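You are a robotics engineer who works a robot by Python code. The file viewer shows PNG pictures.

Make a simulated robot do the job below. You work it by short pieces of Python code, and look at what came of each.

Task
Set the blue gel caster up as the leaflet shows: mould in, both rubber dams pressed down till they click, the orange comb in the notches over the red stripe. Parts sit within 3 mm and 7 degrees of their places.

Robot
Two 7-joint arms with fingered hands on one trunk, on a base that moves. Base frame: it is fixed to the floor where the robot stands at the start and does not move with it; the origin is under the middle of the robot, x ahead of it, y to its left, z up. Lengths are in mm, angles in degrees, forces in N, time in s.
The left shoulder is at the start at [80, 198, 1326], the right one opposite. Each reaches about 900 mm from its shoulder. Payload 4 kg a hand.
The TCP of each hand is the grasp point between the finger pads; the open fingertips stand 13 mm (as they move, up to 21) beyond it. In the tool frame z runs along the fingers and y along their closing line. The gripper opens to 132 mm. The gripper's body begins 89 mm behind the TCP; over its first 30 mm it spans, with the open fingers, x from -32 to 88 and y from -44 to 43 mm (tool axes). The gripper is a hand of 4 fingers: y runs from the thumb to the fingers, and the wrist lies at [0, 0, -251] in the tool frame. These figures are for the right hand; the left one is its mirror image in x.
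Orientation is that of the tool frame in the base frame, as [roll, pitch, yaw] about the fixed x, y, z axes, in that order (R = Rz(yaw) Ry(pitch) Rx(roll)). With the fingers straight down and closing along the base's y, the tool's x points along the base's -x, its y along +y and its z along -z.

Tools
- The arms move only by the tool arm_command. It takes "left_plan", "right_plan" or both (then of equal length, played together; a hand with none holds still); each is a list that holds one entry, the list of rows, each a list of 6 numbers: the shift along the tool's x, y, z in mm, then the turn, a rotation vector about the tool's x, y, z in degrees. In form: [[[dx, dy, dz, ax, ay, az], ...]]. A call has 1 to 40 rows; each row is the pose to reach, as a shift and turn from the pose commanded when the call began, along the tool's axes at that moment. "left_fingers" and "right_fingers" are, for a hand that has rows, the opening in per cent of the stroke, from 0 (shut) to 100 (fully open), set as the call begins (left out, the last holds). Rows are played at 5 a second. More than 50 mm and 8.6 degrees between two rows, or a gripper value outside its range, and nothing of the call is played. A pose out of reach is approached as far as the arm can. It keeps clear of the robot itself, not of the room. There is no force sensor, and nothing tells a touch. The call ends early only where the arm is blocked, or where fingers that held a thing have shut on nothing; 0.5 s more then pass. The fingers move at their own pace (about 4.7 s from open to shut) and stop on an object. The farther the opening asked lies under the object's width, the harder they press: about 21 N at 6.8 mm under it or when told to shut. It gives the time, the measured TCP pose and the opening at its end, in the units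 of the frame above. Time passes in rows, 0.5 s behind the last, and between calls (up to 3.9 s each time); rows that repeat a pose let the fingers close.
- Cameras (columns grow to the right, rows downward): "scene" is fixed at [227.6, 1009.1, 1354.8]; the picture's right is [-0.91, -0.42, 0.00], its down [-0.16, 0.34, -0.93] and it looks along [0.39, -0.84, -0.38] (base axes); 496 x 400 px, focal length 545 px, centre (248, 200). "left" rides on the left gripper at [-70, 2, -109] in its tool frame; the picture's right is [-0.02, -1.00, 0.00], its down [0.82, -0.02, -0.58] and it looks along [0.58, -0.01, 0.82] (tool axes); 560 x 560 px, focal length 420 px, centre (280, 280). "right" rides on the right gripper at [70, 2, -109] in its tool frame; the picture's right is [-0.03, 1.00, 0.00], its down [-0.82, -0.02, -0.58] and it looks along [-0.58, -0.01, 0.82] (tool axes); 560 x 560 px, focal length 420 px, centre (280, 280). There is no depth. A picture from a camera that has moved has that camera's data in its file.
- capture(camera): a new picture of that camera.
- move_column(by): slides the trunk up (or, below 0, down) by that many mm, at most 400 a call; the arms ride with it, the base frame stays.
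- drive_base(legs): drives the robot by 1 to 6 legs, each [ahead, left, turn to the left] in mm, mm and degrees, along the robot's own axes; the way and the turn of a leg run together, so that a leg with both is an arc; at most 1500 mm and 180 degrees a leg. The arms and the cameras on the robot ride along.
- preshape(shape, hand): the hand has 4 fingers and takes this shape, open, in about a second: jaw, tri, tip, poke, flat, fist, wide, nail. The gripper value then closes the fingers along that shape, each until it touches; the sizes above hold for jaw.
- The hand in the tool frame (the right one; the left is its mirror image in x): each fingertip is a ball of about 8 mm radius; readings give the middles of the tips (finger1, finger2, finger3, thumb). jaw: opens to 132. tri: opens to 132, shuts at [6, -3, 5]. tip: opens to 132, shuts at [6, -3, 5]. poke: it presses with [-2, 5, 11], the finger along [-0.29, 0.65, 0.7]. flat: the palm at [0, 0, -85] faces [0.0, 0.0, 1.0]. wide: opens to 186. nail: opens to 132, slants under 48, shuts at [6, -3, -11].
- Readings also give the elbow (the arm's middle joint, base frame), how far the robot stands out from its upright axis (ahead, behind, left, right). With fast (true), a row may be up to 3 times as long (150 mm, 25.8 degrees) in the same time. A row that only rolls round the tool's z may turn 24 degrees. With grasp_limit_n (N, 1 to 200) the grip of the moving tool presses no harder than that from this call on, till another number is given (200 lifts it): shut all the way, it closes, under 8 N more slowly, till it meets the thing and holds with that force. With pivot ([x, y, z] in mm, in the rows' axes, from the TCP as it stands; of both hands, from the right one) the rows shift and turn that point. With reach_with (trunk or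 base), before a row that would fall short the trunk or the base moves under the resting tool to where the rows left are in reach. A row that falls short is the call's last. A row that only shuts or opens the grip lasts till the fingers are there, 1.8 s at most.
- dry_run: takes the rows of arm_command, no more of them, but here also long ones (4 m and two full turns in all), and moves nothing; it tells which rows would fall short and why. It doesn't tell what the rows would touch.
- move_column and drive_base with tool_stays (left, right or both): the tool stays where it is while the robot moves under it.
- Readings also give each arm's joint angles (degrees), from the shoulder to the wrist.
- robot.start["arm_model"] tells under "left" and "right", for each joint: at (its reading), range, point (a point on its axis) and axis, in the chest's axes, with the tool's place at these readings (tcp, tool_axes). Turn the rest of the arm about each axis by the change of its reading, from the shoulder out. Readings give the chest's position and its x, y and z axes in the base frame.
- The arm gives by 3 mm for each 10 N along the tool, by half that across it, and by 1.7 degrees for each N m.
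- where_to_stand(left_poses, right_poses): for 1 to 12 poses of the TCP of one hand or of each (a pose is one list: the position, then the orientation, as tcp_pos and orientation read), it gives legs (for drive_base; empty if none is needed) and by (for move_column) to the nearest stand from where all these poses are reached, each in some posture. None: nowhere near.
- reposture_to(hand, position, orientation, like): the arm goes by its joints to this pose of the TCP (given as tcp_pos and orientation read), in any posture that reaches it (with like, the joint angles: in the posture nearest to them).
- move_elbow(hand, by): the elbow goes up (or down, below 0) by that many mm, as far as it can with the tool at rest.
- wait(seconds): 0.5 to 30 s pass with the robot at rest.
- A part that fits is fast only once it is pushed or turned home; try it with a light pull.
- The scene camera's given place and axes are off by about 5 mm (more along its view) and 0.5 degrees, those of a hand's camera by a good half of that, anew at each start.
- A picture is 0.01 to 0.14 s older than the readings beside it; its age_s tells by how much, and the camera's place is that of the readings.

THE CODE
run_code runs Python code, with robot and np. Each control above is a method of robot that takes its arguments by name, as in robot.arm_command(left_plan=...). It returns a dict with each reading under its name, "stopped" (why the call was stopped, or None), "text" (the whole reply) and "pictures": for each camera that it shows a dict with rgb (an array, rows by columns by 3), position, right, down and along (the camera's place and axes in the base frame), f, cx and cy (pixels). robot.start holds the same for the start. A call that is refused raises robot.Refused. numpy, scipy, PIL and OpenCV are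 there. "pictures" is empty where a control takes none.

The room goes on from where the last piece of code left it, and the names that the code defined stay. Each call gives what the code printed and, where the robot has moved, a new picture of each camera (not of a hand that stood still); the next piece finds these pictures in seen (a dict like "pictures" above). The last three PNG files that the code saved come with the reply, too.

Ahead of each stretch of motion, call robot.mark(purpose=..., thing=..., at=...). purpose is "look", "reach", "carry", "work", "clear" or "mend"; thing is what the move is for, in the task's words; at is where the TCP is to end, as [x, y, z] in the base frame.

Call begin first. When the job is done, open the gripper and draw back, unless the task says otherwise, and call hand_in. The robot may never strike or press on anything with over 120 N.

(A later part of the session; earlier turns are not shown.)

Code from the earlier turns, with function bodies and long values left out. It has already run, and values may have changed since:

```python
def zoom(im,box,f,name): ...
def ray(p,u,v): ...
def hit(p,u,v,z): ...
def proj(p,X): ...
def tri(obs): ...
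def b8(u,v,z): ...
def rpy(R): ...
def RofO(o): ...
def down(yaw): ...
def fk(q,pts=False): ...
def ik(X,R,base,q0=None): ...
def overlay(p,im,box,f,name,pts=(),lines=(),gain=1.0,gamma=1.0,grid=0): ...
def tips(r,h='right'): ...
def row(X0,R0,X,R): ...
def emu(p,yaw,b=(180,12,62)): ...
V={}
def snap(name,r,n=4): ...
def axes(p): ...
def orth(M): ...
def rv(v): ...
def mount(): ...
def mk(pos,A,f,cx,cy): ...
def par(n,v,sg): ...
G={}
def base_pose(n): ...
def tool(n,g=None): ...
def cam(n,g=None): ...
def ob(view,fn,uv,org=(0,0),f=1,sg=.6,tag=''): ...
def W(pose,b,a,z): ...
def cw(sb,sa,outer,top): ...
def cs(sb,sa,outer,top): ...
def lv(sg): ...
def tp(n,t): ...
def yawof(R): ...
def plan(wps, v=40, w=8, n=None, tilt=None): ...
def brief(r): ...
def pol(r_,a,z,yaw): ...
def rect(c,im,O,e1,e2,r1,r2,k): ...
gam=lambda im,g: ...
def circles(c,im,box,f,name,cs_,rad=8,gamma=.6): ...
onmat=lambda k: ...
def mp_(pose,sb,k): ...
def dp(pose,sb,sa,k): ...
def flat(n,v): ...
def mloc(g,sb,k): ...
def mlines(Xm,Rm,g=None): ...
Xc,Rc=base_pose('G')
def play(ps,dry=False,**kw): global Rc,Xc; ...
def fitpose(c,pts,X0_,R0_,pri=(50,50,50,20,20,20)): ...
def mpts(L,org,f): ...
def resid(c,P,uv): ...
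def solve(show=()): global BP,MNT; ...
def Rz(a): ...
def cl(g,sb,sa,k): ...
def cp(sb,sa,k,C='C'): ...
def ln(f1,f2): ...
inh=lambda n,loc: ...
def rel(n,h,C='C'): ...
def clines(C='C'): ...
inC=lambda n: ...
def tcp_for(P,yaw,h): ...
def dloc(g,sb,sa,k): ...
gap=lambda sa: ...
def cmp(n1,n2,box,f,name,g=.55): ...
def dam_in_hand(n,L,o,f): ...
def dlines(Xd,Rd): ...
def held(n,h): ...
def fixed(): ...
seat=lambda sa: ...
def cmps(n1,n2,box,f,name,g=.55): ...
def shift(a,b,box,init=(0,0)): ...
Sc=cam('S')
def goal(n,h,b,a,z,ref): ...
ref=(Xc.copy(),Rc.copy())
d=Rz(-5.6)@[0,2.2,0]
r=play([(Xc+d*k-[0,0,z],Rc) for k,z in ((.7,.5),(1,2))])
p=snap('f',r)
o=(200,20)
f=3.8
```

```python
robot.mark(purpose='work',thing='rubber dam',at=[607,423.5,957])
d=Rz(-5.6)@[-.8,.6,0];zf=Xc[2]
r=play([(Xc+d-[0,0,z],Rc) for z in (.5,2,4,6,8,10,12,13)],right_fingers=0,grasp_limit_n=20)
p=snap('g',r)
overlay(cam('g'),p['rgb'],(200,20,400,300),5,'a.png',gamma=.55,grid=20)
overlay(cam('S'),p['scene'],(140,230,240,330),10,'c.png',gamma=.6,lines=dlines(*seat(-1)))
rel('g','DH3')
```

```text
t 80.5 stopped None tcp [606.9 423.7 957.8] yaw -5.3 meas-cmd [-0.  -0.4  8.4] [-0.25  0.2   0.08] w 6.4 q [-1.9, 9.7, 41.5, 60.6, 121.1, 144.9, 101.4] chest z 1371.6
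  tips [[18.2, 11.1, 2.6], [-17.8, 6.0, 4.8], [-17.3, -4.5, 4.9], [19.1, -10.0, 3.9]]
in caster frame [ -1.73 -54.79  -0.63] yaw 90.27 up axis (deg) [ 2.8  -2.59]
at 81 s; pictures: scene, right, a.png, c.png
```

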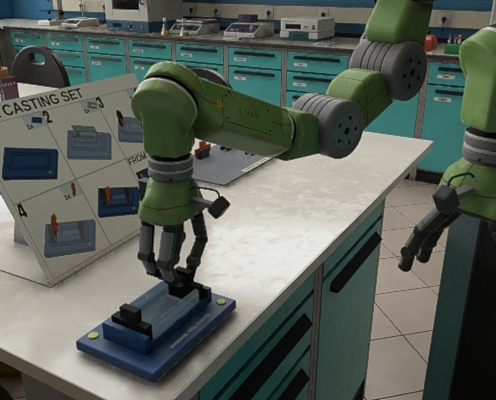

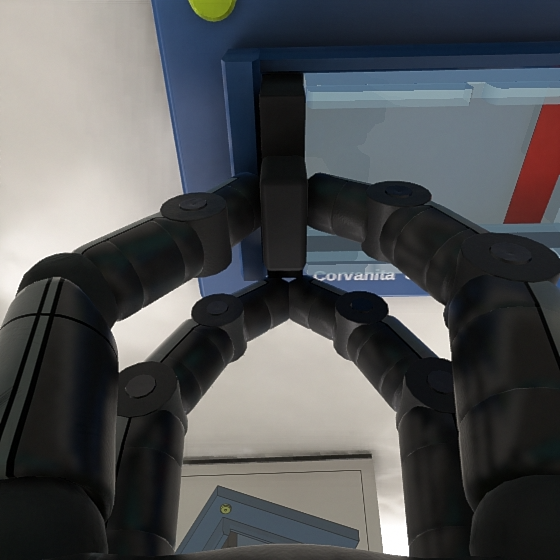

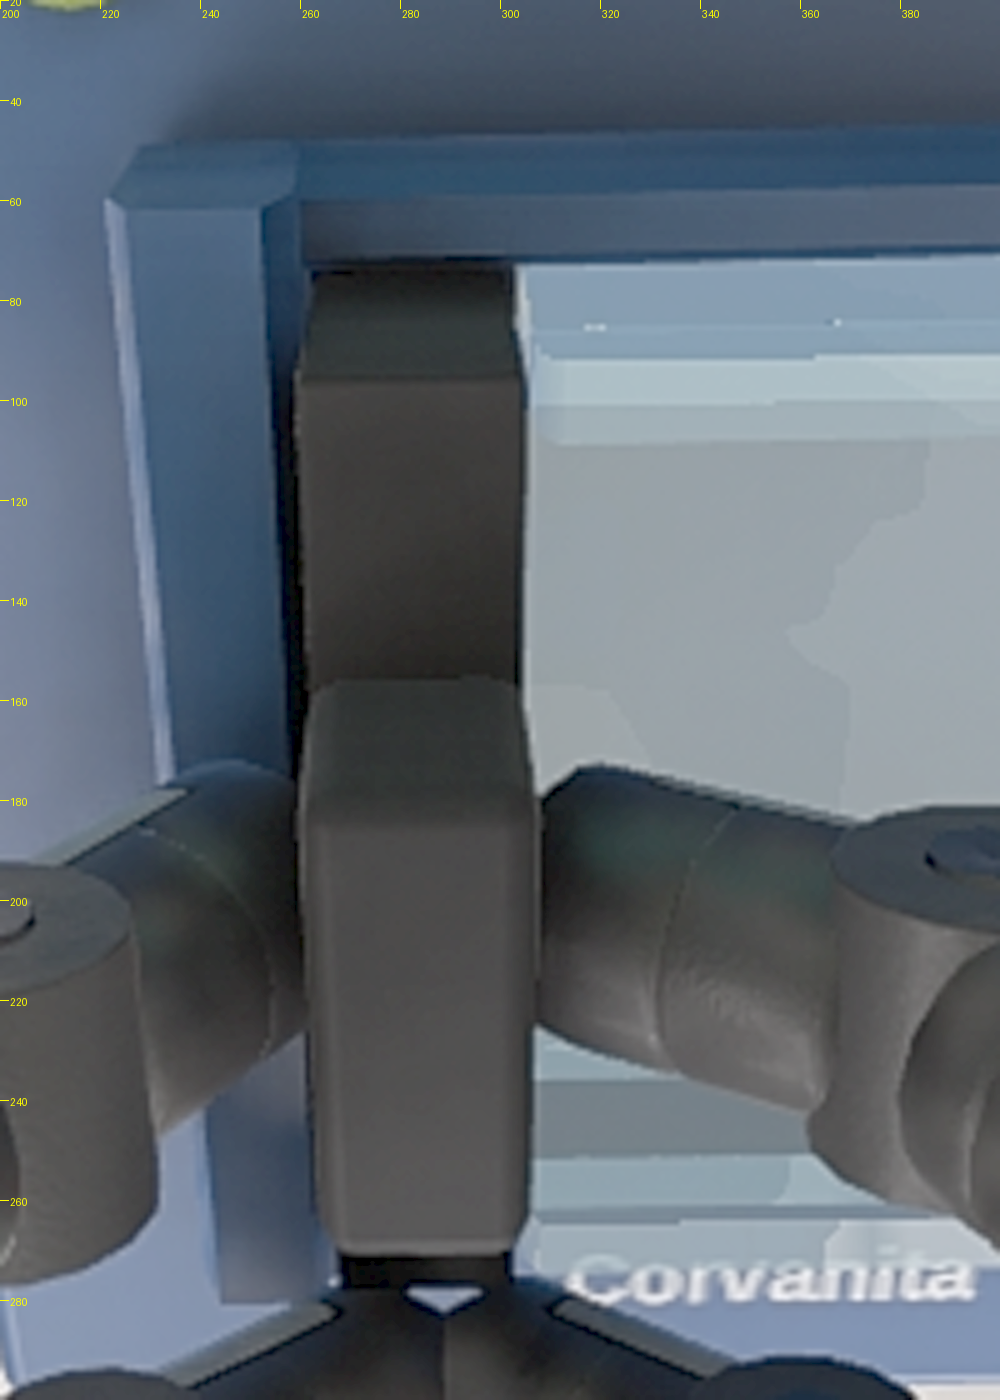

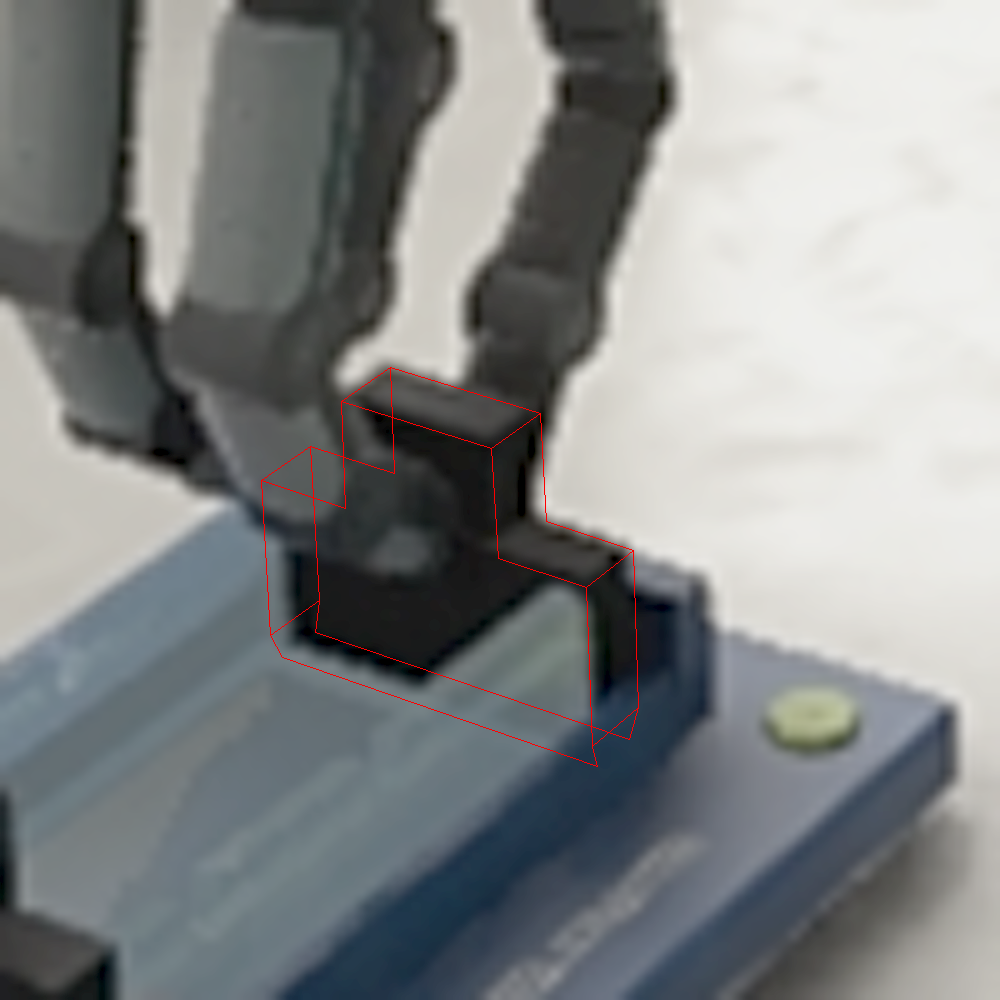

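```python
r=play([(Xc+[0,0,z],Rc) for z in (4.5,8.5,10.5,11.7)])
p=snap('h',r)
hb2=(138,160,190,215)
print('px/mm',proj(Sc,[607,450,1060])-proj(Sc,[607,450,1061]))
for n in 'efgh': print(n,'hand',shift(V['f']['scene'],V[n]['scene'],hb2,(0,1)),'dam',shift(V['g']['scene'],V[n]['scene'],(178,267,204,292)),'caster',shift(V['g']['scene'],V[n]['scene'],(210,288,240,312)))
cmp('g','h',(200,30,370,300),4,'b.png')
cmps('g','h',(65,235,250,390),6,'c.png')
```

```text
t 81.5 stopped None tcp [607.2 423.4 958.4] yaw -5.1 meas-cmd [ 0.3 -0.7 -2.7] [ 0.35  0.   -0.12] w 5.3 q [-2.0, 9.2, 42.7, 60.1, 119.7, 146.2, 100.4] chest z 1371.2
  tips [[18.0, 10.5, 3.7], [-17.8, 6.0, 4.8], [-17.3, -4.5, 4.9], [18.7, -11.3, 3.1]]
px/mm [0.04238335 0.68790321]
e hand (array([ 0.97, -1.69]), 0.955) dam (array([ 0.05, -3.58]), 0.961) caster (array([ 0.01, -0.01]), 1.0)
f hand (array([-0.01, -0.01]), 1.0) dam (array([-0.44, -2.27]), 0.977) caster (array([ 0.02, -0.01]), 1.0)
g hand (array([0.76, 3.51]), 0.907) dam (array([0., 0.]), 1.0) caster (array([0., 0.]), 1.0)
h hand (array([0.01, 2.74]), 0.934) dam (array([-0.19, -0.18]), 0.996) caster (array([0.01, 0.01]), 1.0)
at 82 s; pictures: scene, b.png, c.png
```

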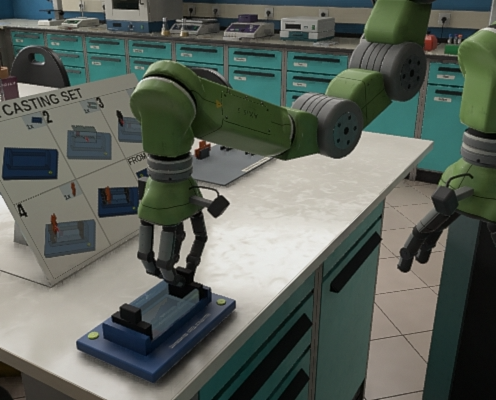

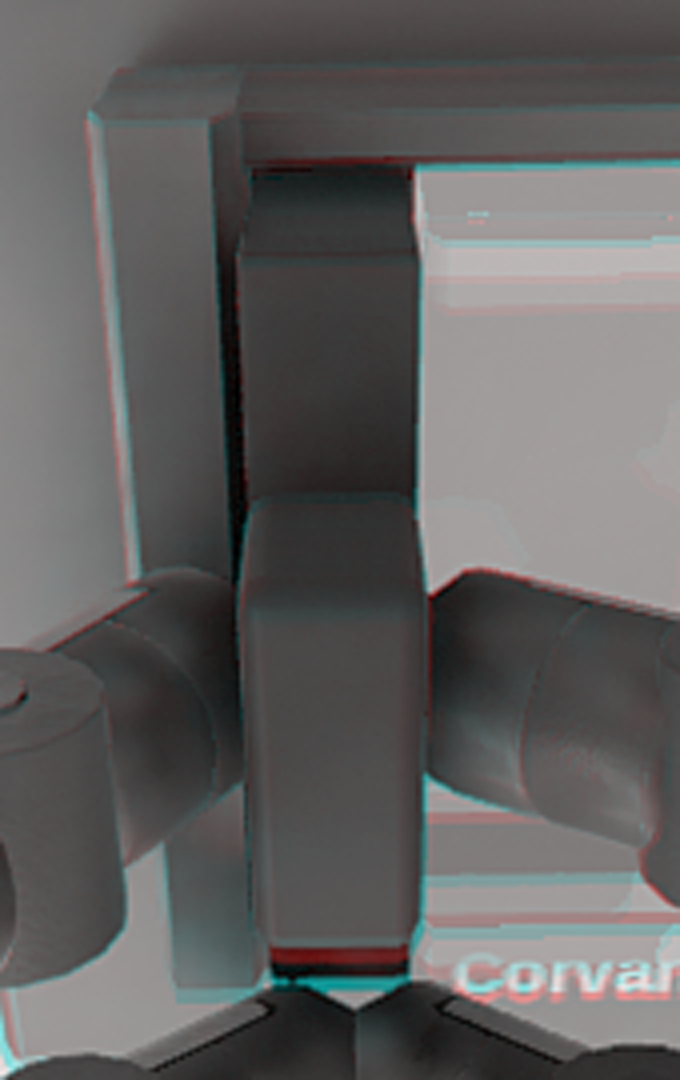

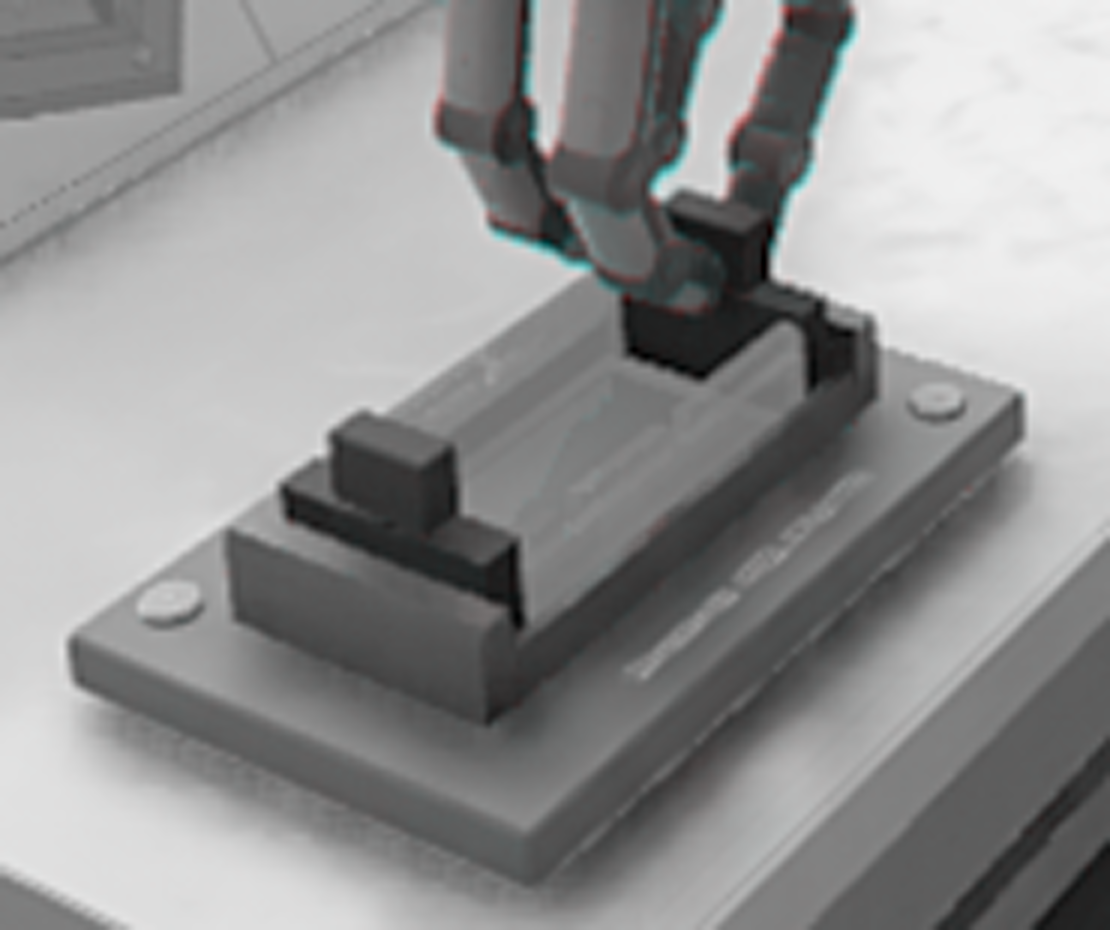

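```python
robot.mark(purpose='clear',thing='rubber dam',at=[607,424,995])
r=play([(Xc+[0,0,z],Rc) for z in (-2,-1.5,0,3,10,22,34)],right_fingers=35)
p=snap('i',r)
overlay(cam('i'),p['rgb'],(200,20,560,290),3.8,'a.png',gamma=.55,grid=20,lines=dlines(*seat(-1)),pts=[lv(1)(G)])
overlay(cam('D'),V['D']['rgb'],(410,0,560,310),4.5,'b.png',gamma=.7,grid=20)
overlay(cam('S'),V['a']['scene'],(170,128,220,172),18,'c.png',gamma=.7,grid=10)
```

```text
t 83.3 stopped None tcp [606.2 425.2 994.7] yaw -5.4 meas-cmd [-0.7  1.1 -0.4] [ 0.16 -0.1   0.18] w 47.5 q [-2.1, 7.9, 50.9, 56.5, 113.3, 153.8, 94.1] chest z 1371.4
  tips [[17.9, 31.5, 5.2], [-17.4, 31.5, 4.2], [-18.5, -31.2, 5.1], [19.1, -30.5, 4.7]]
at 83 s; pictures: scene, right, a.png, b.png, c.png
```

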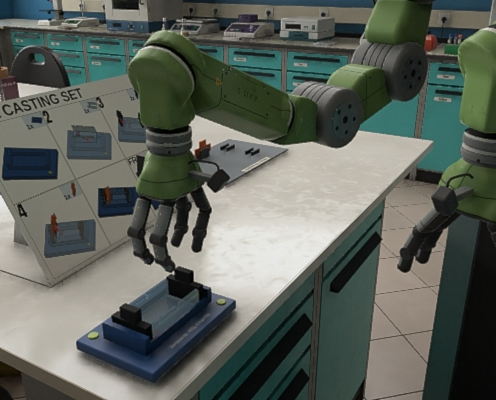

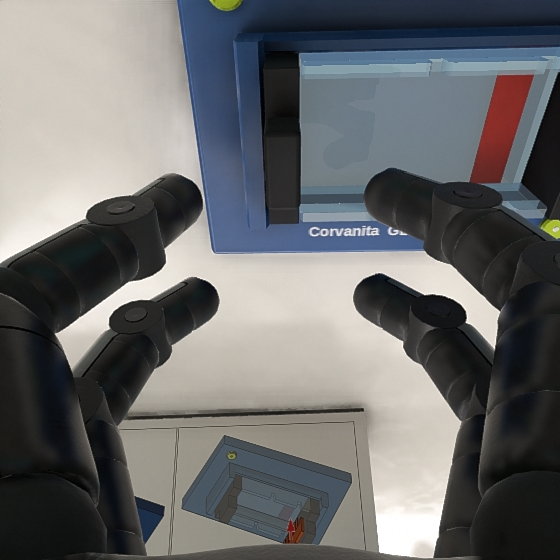

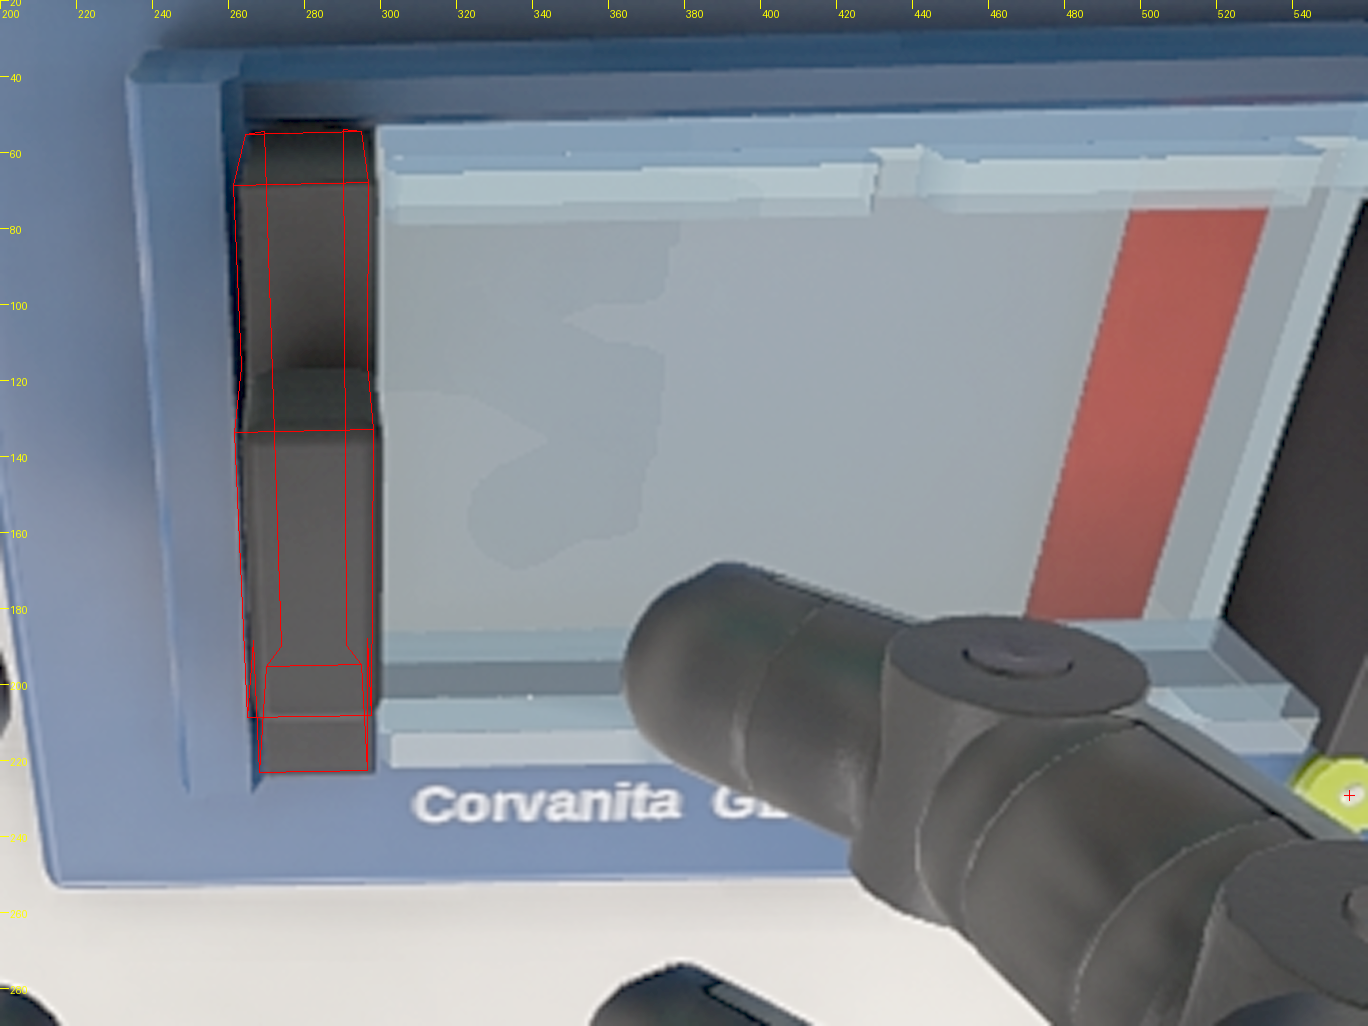

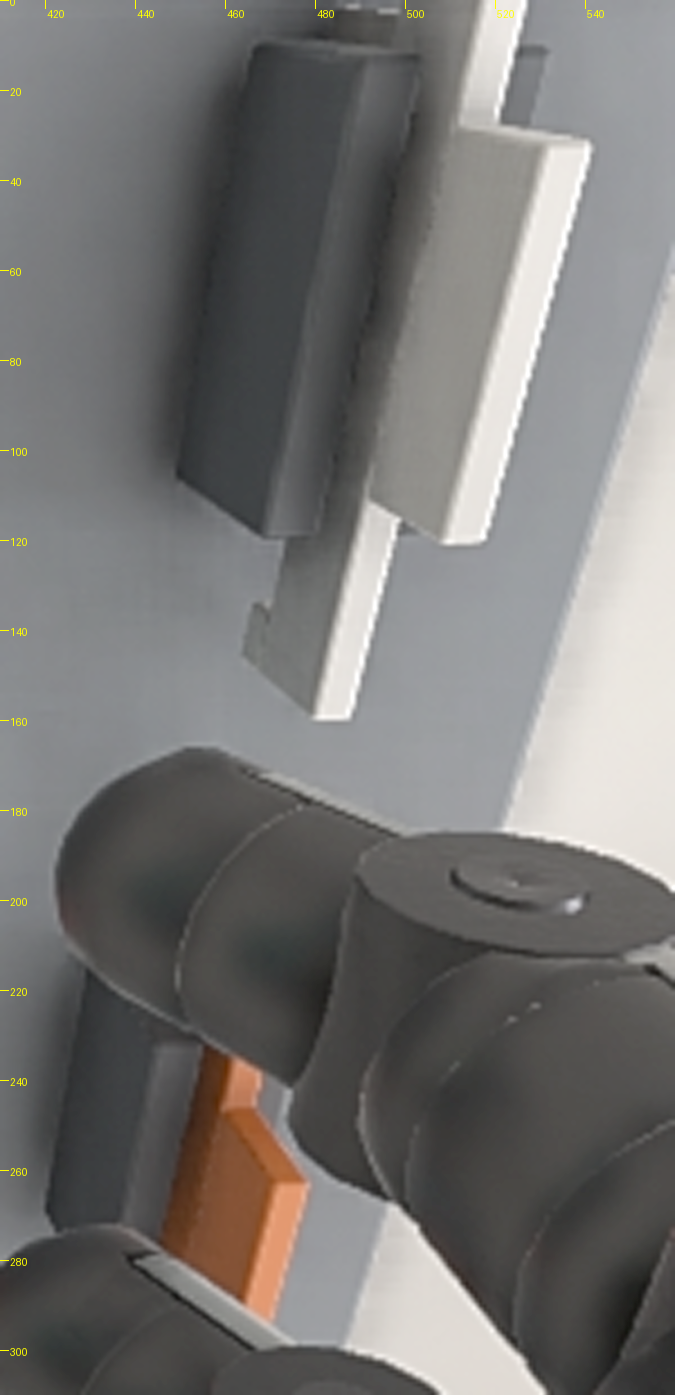

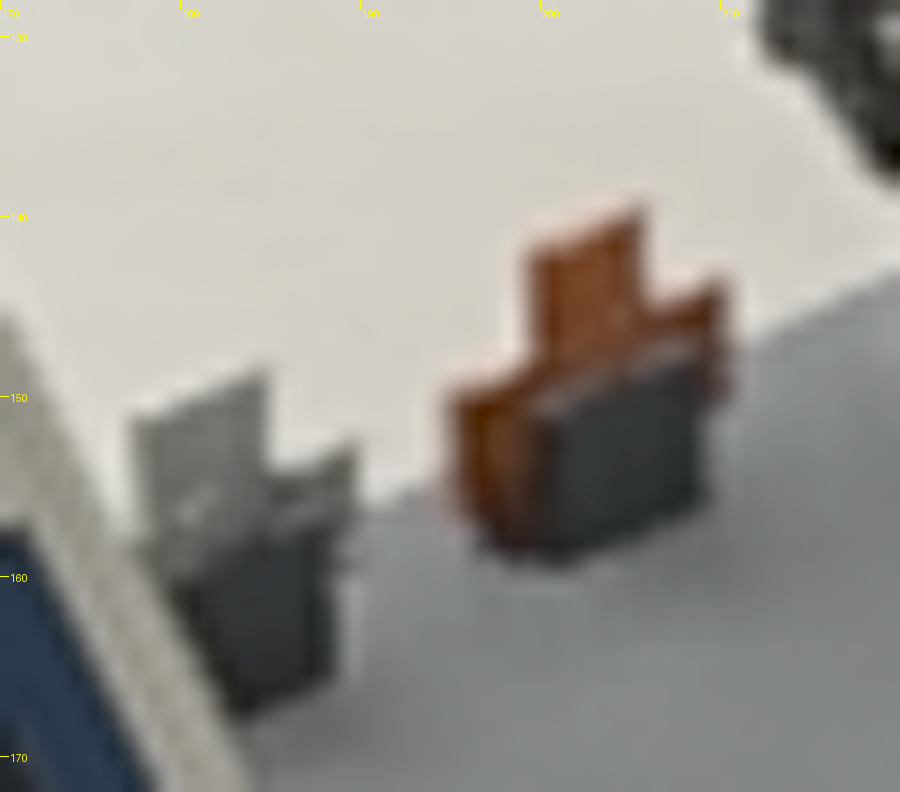

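```python
cD=cam('D');Sc=cam('S')
for nm,a,b in [('or top',(288,1183),(535,243)),('or root',(238,1107),(540,365)),('g top',(568,143),(135,418)),('g top far',(465,544),(263,370)),('g bar',(332,719),(353,442))]:
    print(nm,tri([(cD,410+a[0]/4.5,a[1]/4.5),(Sc,170+b[0]/18,128+b[1]/18)]))
```

```text
or top (array([ 913.79771707, -195.213911  ,  956.9544821 ]), [array([-0.4,  0.2]), array([-0.1, -0. ])])
or root (array([ 915.34007711, -197.69713876,  937.66182254]), [array([-1. ,  0.5]), array([-0.2, -0. ])])
g top (array([ 923.85405082, -101.25497318,  955.02927339]), [array([-0.2,  0.1]), array([-0., -0.])])
g top far (array([ 921.75655829, -131.54005226,  954.02784428]), [array([-0.7,  0.3]), array([-0.1, -0. ])])
g bar (array([ 919.86287106, -152.46052269,  937.86755176]), [array([-0.,  0.]), array([-0., -0.])])
at 83 s; pictures: none, as the robot has not moved
```

```python
t=np.array([895.1,-209.3,951])
robot.mark(purpose='reach',thing='orange comb',at=[float(a) for a in t])
wp=[[672,280,1008,-5.3],pol(356,22,1008,-5.3),pol(362,-2,1006,-5.3),[850,-150,998,-5.3],[t[0]-1.2,t[1]-.6,978,-5.3]]
r=play(plan(wp,v=42))
if r:
    p=snap('j',r);print(base_pose('j')[0]);overlay(cam('j'),p['rgb'],(170,170,400,320),6,'a.png',gamma=.7,grid=20)
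```

```text
t 88.4 stopped None tcp [ 894.6 -208.9  978. ] yaw -5.1 meas-cmd [0.7 1.  0. ] [-0.1  0.  -0.2] w 47.2 q [84.6, 21.6, 49.1, 32.5, 133.3, 129.7, 26.2] chest z 1371.7
  tips [[17.9, 31.5, 5.2], [-17.4, 31.5, 4.2], [-18.5, -31.2, 5.1], [19.1, -30.5, 4.7]]
[ 894.20440195 -208.69876736  977.64623057]
at 88 s; pictures: scene, right, a.png
```

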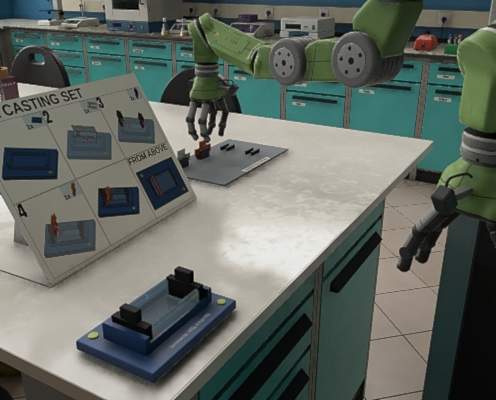

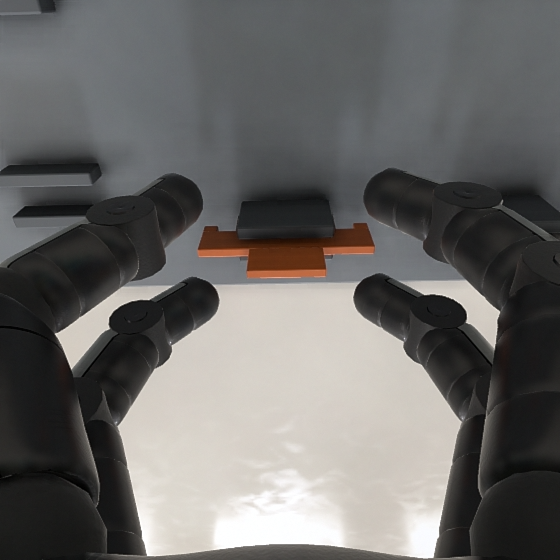

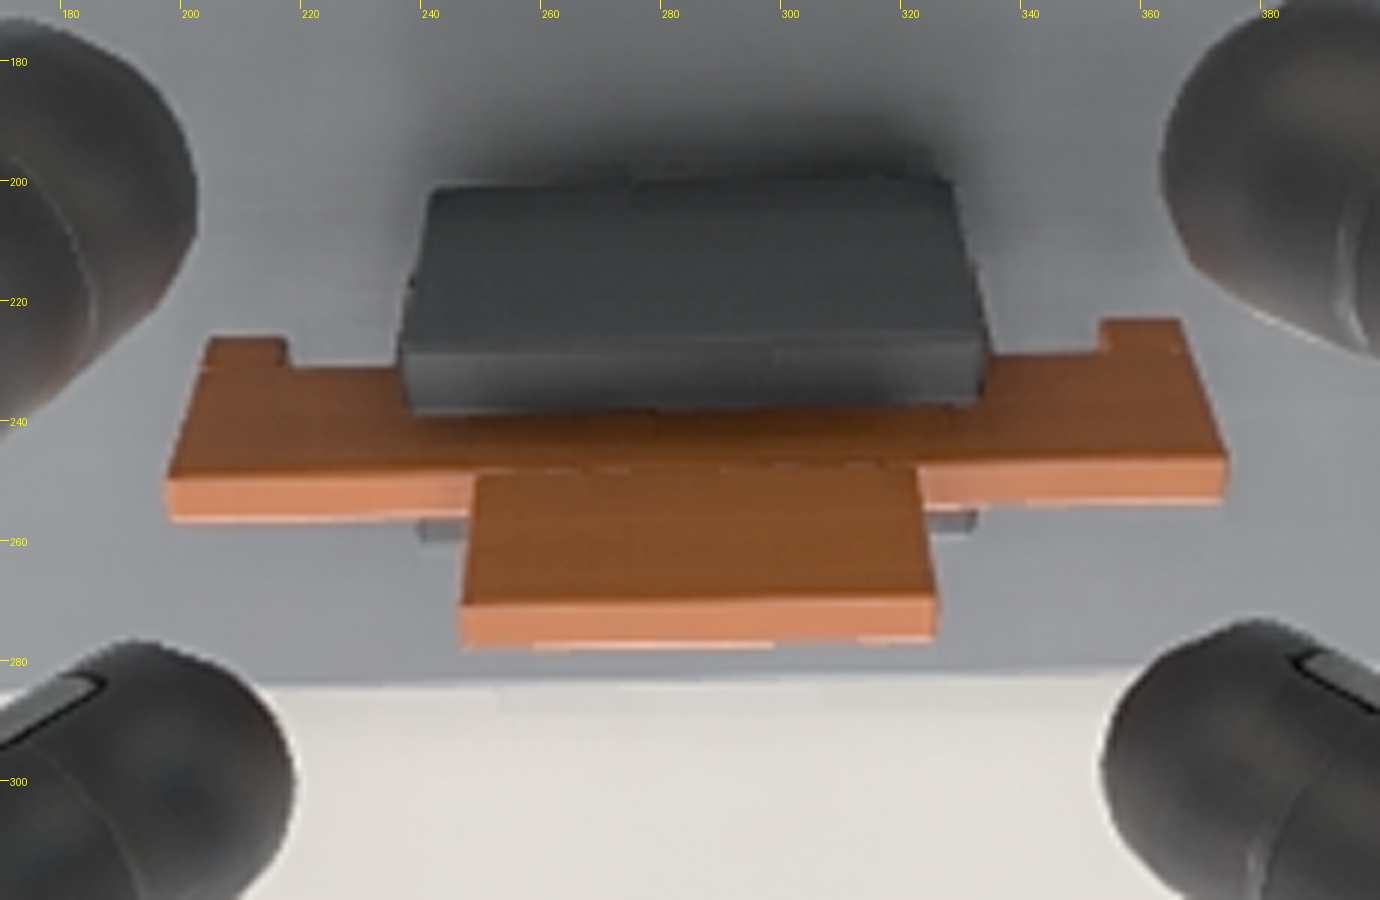

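```python
par('K1',[913,-211,938,-5.3],20);par('kd',[2.1,35.6,15,17,-14,-19,30],[.3,.4,.4,1.2,1.5,1.5,1]);par('Kt',0,1.)
def kloc(g,sb,sa,k):
    t,w,tw,H,u,e,ei=g['kd'];a,z={'bar':(w,0),'top':(tw,H),'root':(tw,0),'ear':(w,e),'eari':(ei,e),'und':(ei,u)}[k];return np.array([sb*t,sa*a,z])
def kp(sb,sa,k):
    def fn(g):
        P=kloc(g,sb,sa,k);P[0]+=P[2]*np.radians(g['Kt'][0]);return W(g['K1'],*P)
    return fn
o=(170,170)
for sb,k,l_,r_ in [(-1,'bar',(165,479),(1229,456)),(1,'bar',(170,522),(1224,501)),(-1,'top',(459,604),(939,595)),(1,'top',(462,649),(936,640)),(-1,'ear',(209,338),(1179,319)),(-1,'eari',(287,337),(1101,320)),(-1,'und',(287,369),(1104,351)),(-1,'root',(475,472),(919,463))]:
    ob('j',kp(sb,-1,k),l_,o,6,.5,k);ob('j',kp(sb,1,k),r_,o,6,.5,k)
ob('D',kp(-1,1,'top'),(271,1183),(410,0),4.5);ob('D',kp(1,1,'top'),(308,1183),(410,0),4.5);ob('D',kp(-1,1,'root'),(220,1108),(410,0),4.5);ob('D',kp(1,1,'root'),(255,1106),(410,0),4.5)
ob('S',kp(0,1,'top'),(535,243),(170,128),18,.8);ob('S',kp(0,-1,'top'),(640,203),(170,128),18,.8)
solve(['K1','kd','Kt','vj'])
X,R=tool('j');print(X,yawof(R),'comb in tool',R.T@(G['K1'][:3]-X), 'tab mid',R.T@((kp(0,0,'top')(G)+kp(0,0,'root')(G))/2-X))
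```

```text
rms 0.58 [(14, 'S', '', [0.0, -2.7]), (55, 'D', 'D1root', [0.3, -2.9]), (56, 'D', 'D1root', [0.7, -2.6])]
mp [ 0.3  -1.16 -0.34] +- [0.37 0.26 0.43]
mr [ 0.   -0.14 -0.04] +- [0.08 0.07 0.08]
ff [0.3  0.64] +- [1.02 1.64]
K1 [ 912.88 -209.82  941.21   -5.27] +- [0.47 0.5  0.87 0.17]
kd [  1.77  35.58  14.83  15.78 -15.02 -19.69  29.56] +- [0.07 0.22 0.11 0.32 0.46 0.47 0.23]
Kt [-0.07] +- [0.61]
vj [-0.04 -0.08  0.04  0.   -0.    0.  ] +- [0.38 0.45 0.45 0.07 0.07 0.07]
[ 894.1612999  -208.76926781  977.69959575] -5.119849646892345 comb in tool [-18.72041456   0.55404191  36.49906822] tab mid [-18.71449213   0.56849517  28.60756398]
at 88 s; pictures: none, as the robot has not moved
```

```python
d=Rc@[-.7,.55,0]
r=play([(Xc+d-[0,0,z],down(-5.45)) for z in (4,11,18,22.5,24)],right_fingers=30)
p=snap('k',r);print(base_pose('k')[0]);overlay(cam('k'),p['rgb'],(160,210,410,350),5.6,'a.png',gamma=.7,grid=20)
```

```text
t 89.7 stopped None tcp [ 896.4 -209.5  955.3] yaw -5.6 meas-cmd [ 1.8 -0.1  1.3] [-0.1   0.1   0.15] w 39.1 q [84.6, 22.6, 44.8, 33.4, 135.9, 125.6, 29.3] chest z 1371.7
  tips [[18.2, 28.4, 4.3], [-17.6, 28.2, 4.1], [-18.3, -28.7, 5.3], [19.2, -28.0, 4.8]]
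[ 896.72876788 -209.52809245  954.95952226]
at 90 s; pictures: scene, right, a.png
```

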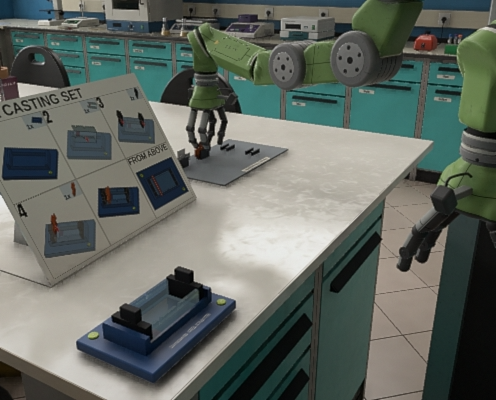

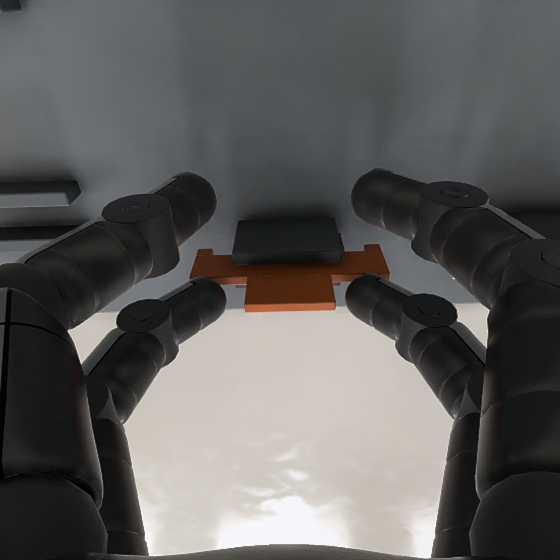

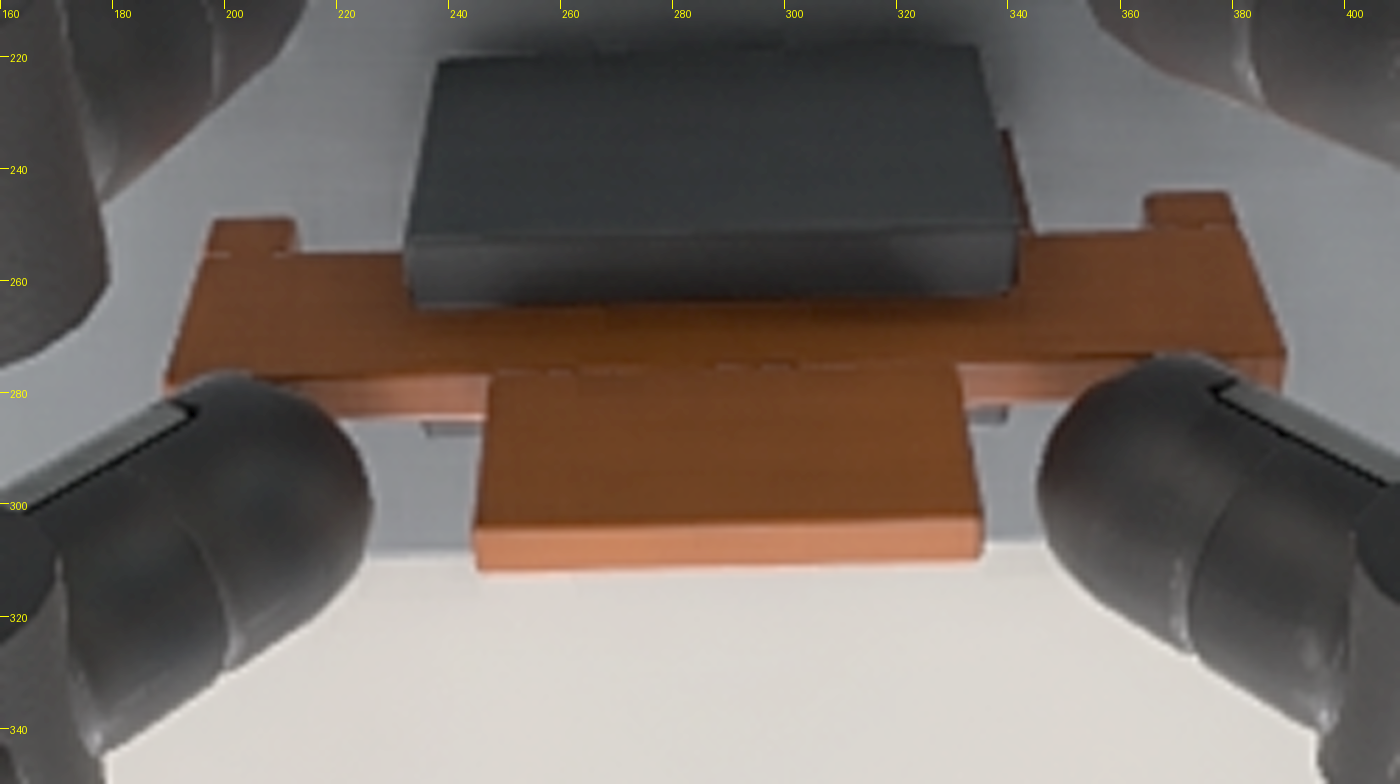

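```python
RkT=down(0).T
def kpts(L,org,f): return [(kloc(G,sb,sa,k),np.array(uv)/f+org) for sb,k,l_,r_ in L for sa,uv in((-1,l_),(1,r_)) if uv]
Lk=[(-1,'bar',(163,383),(1289,353)),(-1,'top',(472,529),(985,515)),(1,'top',(477,574),(981,559)),(-1,'ear',(211,220),(1228,191)),(-1,'eari',(296,217),(1143,194)),(-1,'und',(297,254),(1147,229)),(-1,'root',(489,376),(959,363))]
Xk,Rk=fitpose(cam('T'),kpts(Lk,(160,210),5.6),np.array([-18,0,12.5]),RkT,pri=(5,5,5,2,2,2))
print('tab mid',Xk+Rk@[0,0,8])
circles(cam('T'),p['rgb'],(160,210,410,350),5.6,'a.png',[[-18,-28.2,5],[-18,28.2,5]])
cmps('j','k',(170,105,235,172),12,'c.png')
```

```text
fit [-16.74   1.54  14.12] [ 0.12  0.14 -0.4 ] sd [0.17 0.05 0.24 0.17 0.26 0.17] rms px 0.41
tab mid [-16.75859325   1.55189885   6.12329247]
at 90 s; pictures: a.png, c.png
```

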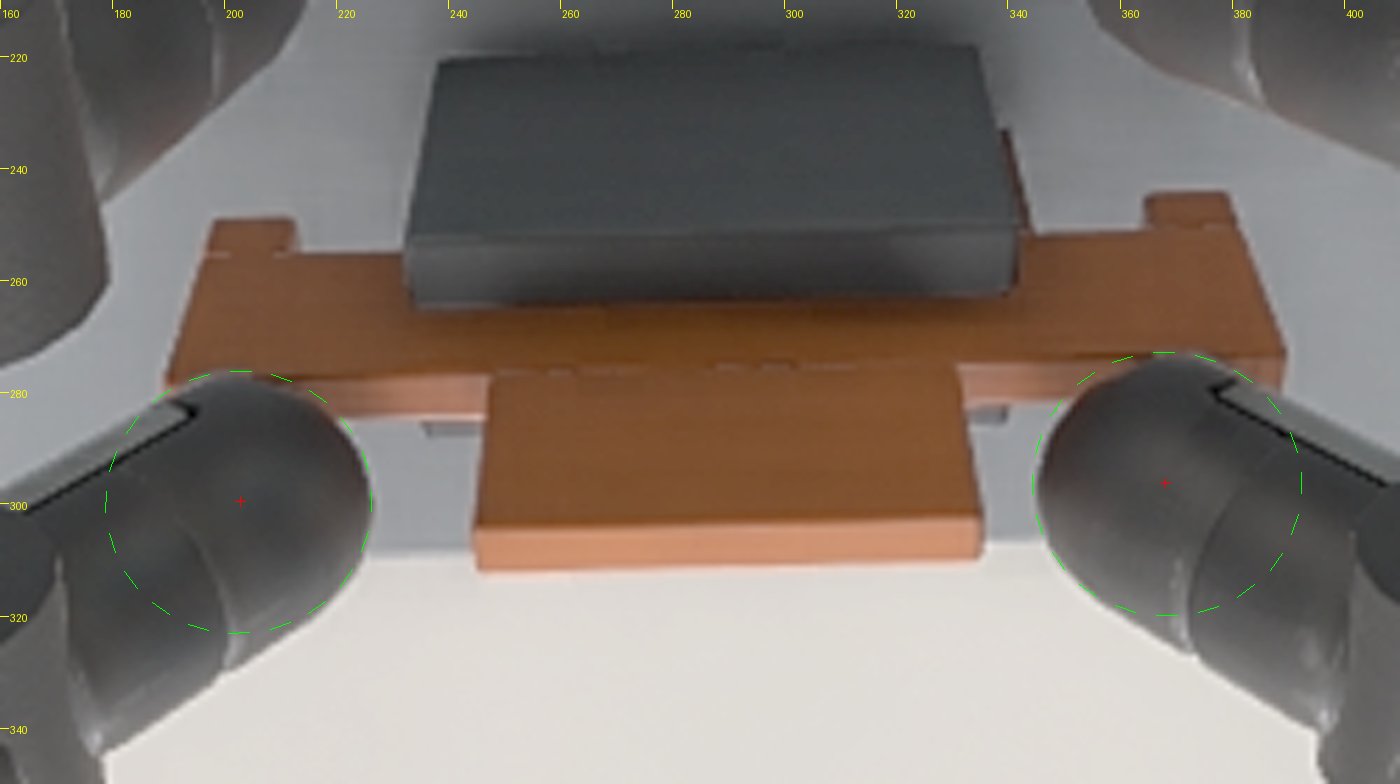

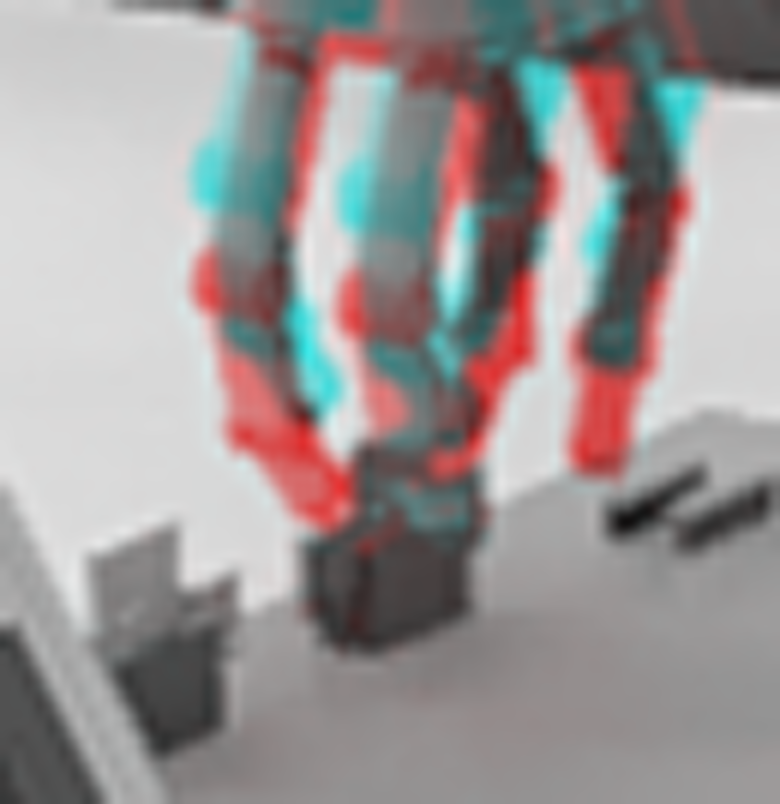

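```python
r=play([(Xc+Rc@[.2,0,-2.0],Rc),(Xc+Rc@[.7,1.3,-2.0],down(-5.2))])
p=snap('l',r);print(base_pose('l')[0]);overlay(cam('l'),p['rgb'],(160,210,410,350),5.6,'a.png',gamma=.7,grid=20)
```

```text
t 90.4 stopped None tcp [ 894.2 -207.8  956.7] yaw -5.1 meas-cmd [0.1 0.3 0.7] [ 0.   0.1 -0.1] w 39.3 q [84.5, 21.8, 45.7, 33.6, 135.4, 126.3, 28.5] chest z 1371.7
  tips [[18.2, 28.4, 4.3], [-17.6, 28.2, 4.1], [-18.3, -28.7, 5.3], [19.2, -28.0, 4.8]]
[ 894.5842161  -208.395049    956.41331598]
at 90 s; pictures: scene, a.png
```

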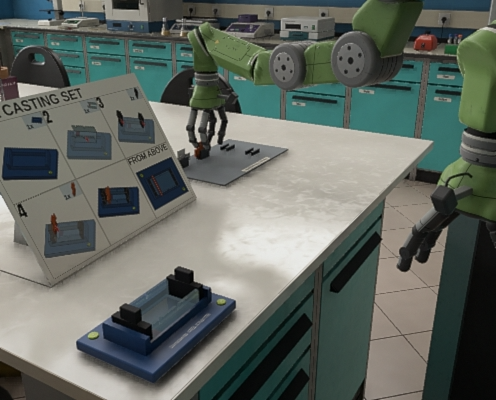

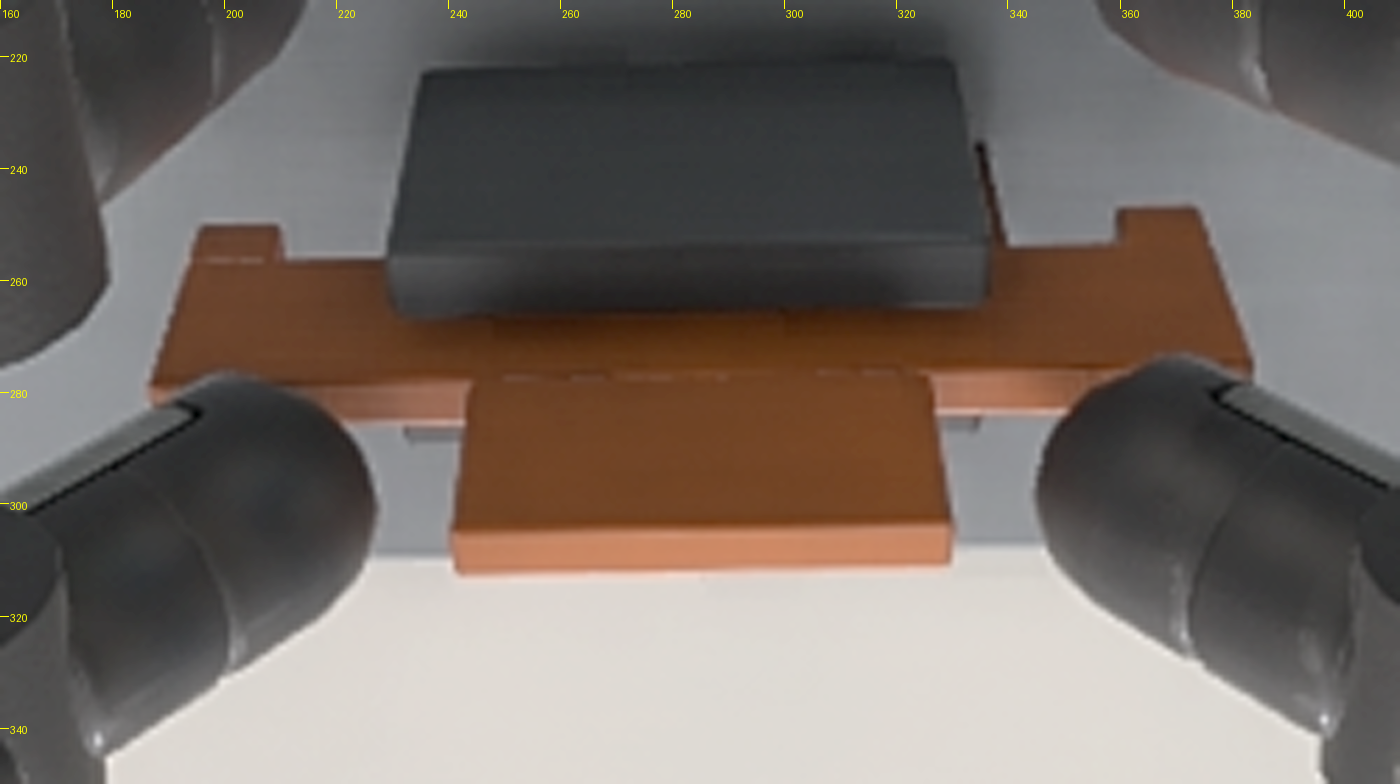

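```python
Lk=[(-1,'bar',(148,386),(1255,364)),(-1,'top',(450,533),(955,523)),(1,'top',(455,576),(951,566)),(-1,'ear',(199,227),(1196,206)),(-1,'eari',(280,225),(1116,209)),(-1,'und',(284,261),(1119,243)),(-1,'root',(467,379),(931,370))]
Xk,Rk=fitpose(cam('T'),kpts(Lk,(160,210),5.6),np.array([-18,0,12.5]),RkT,pri=(5,5,5,2,2,2))
d=np.array([Xk[0]+18+.7,Xk[1],Xk[2]-13.4]);print(d)
r=play([(Xc+Rc@d,Rc)])
p=snap('m',r);print(base_pose('m')[0]);overlay(cam('m'),p['rgb'],(160,210,410,350),5.6,'a.png',gamma=.7,grid=20)
```

```text
fit [-18.57   0.    15.94] [ 0.07 -0.15  0.08] sd [0.18 0.05 0.25 0.17 0.26 0.17] rms px 0.43
[0.1309842  0.00057645 2.53560912]
t 91.4 stopped None tcp [ 894.4 -208.9  954.3] yaw -5.1 meas-cmd [ 0.5 -0.9  0.8] [-0.   0.  -0.1] w 39.4 q [84.5, 21.8, 45.3, 33.8, 135.7, 125.7, 28.8] chest z 1371.8
  tips [[18.2, 28.4, 4.3], [-17.6, 28.2, 4.1], [-18.3, -28.7, 5.3], [19.2, -28.0, 4.8]]
[ 894.80244108 -208.20607346  954.32502945]
at 92 s; pictures: scene, a.png
```

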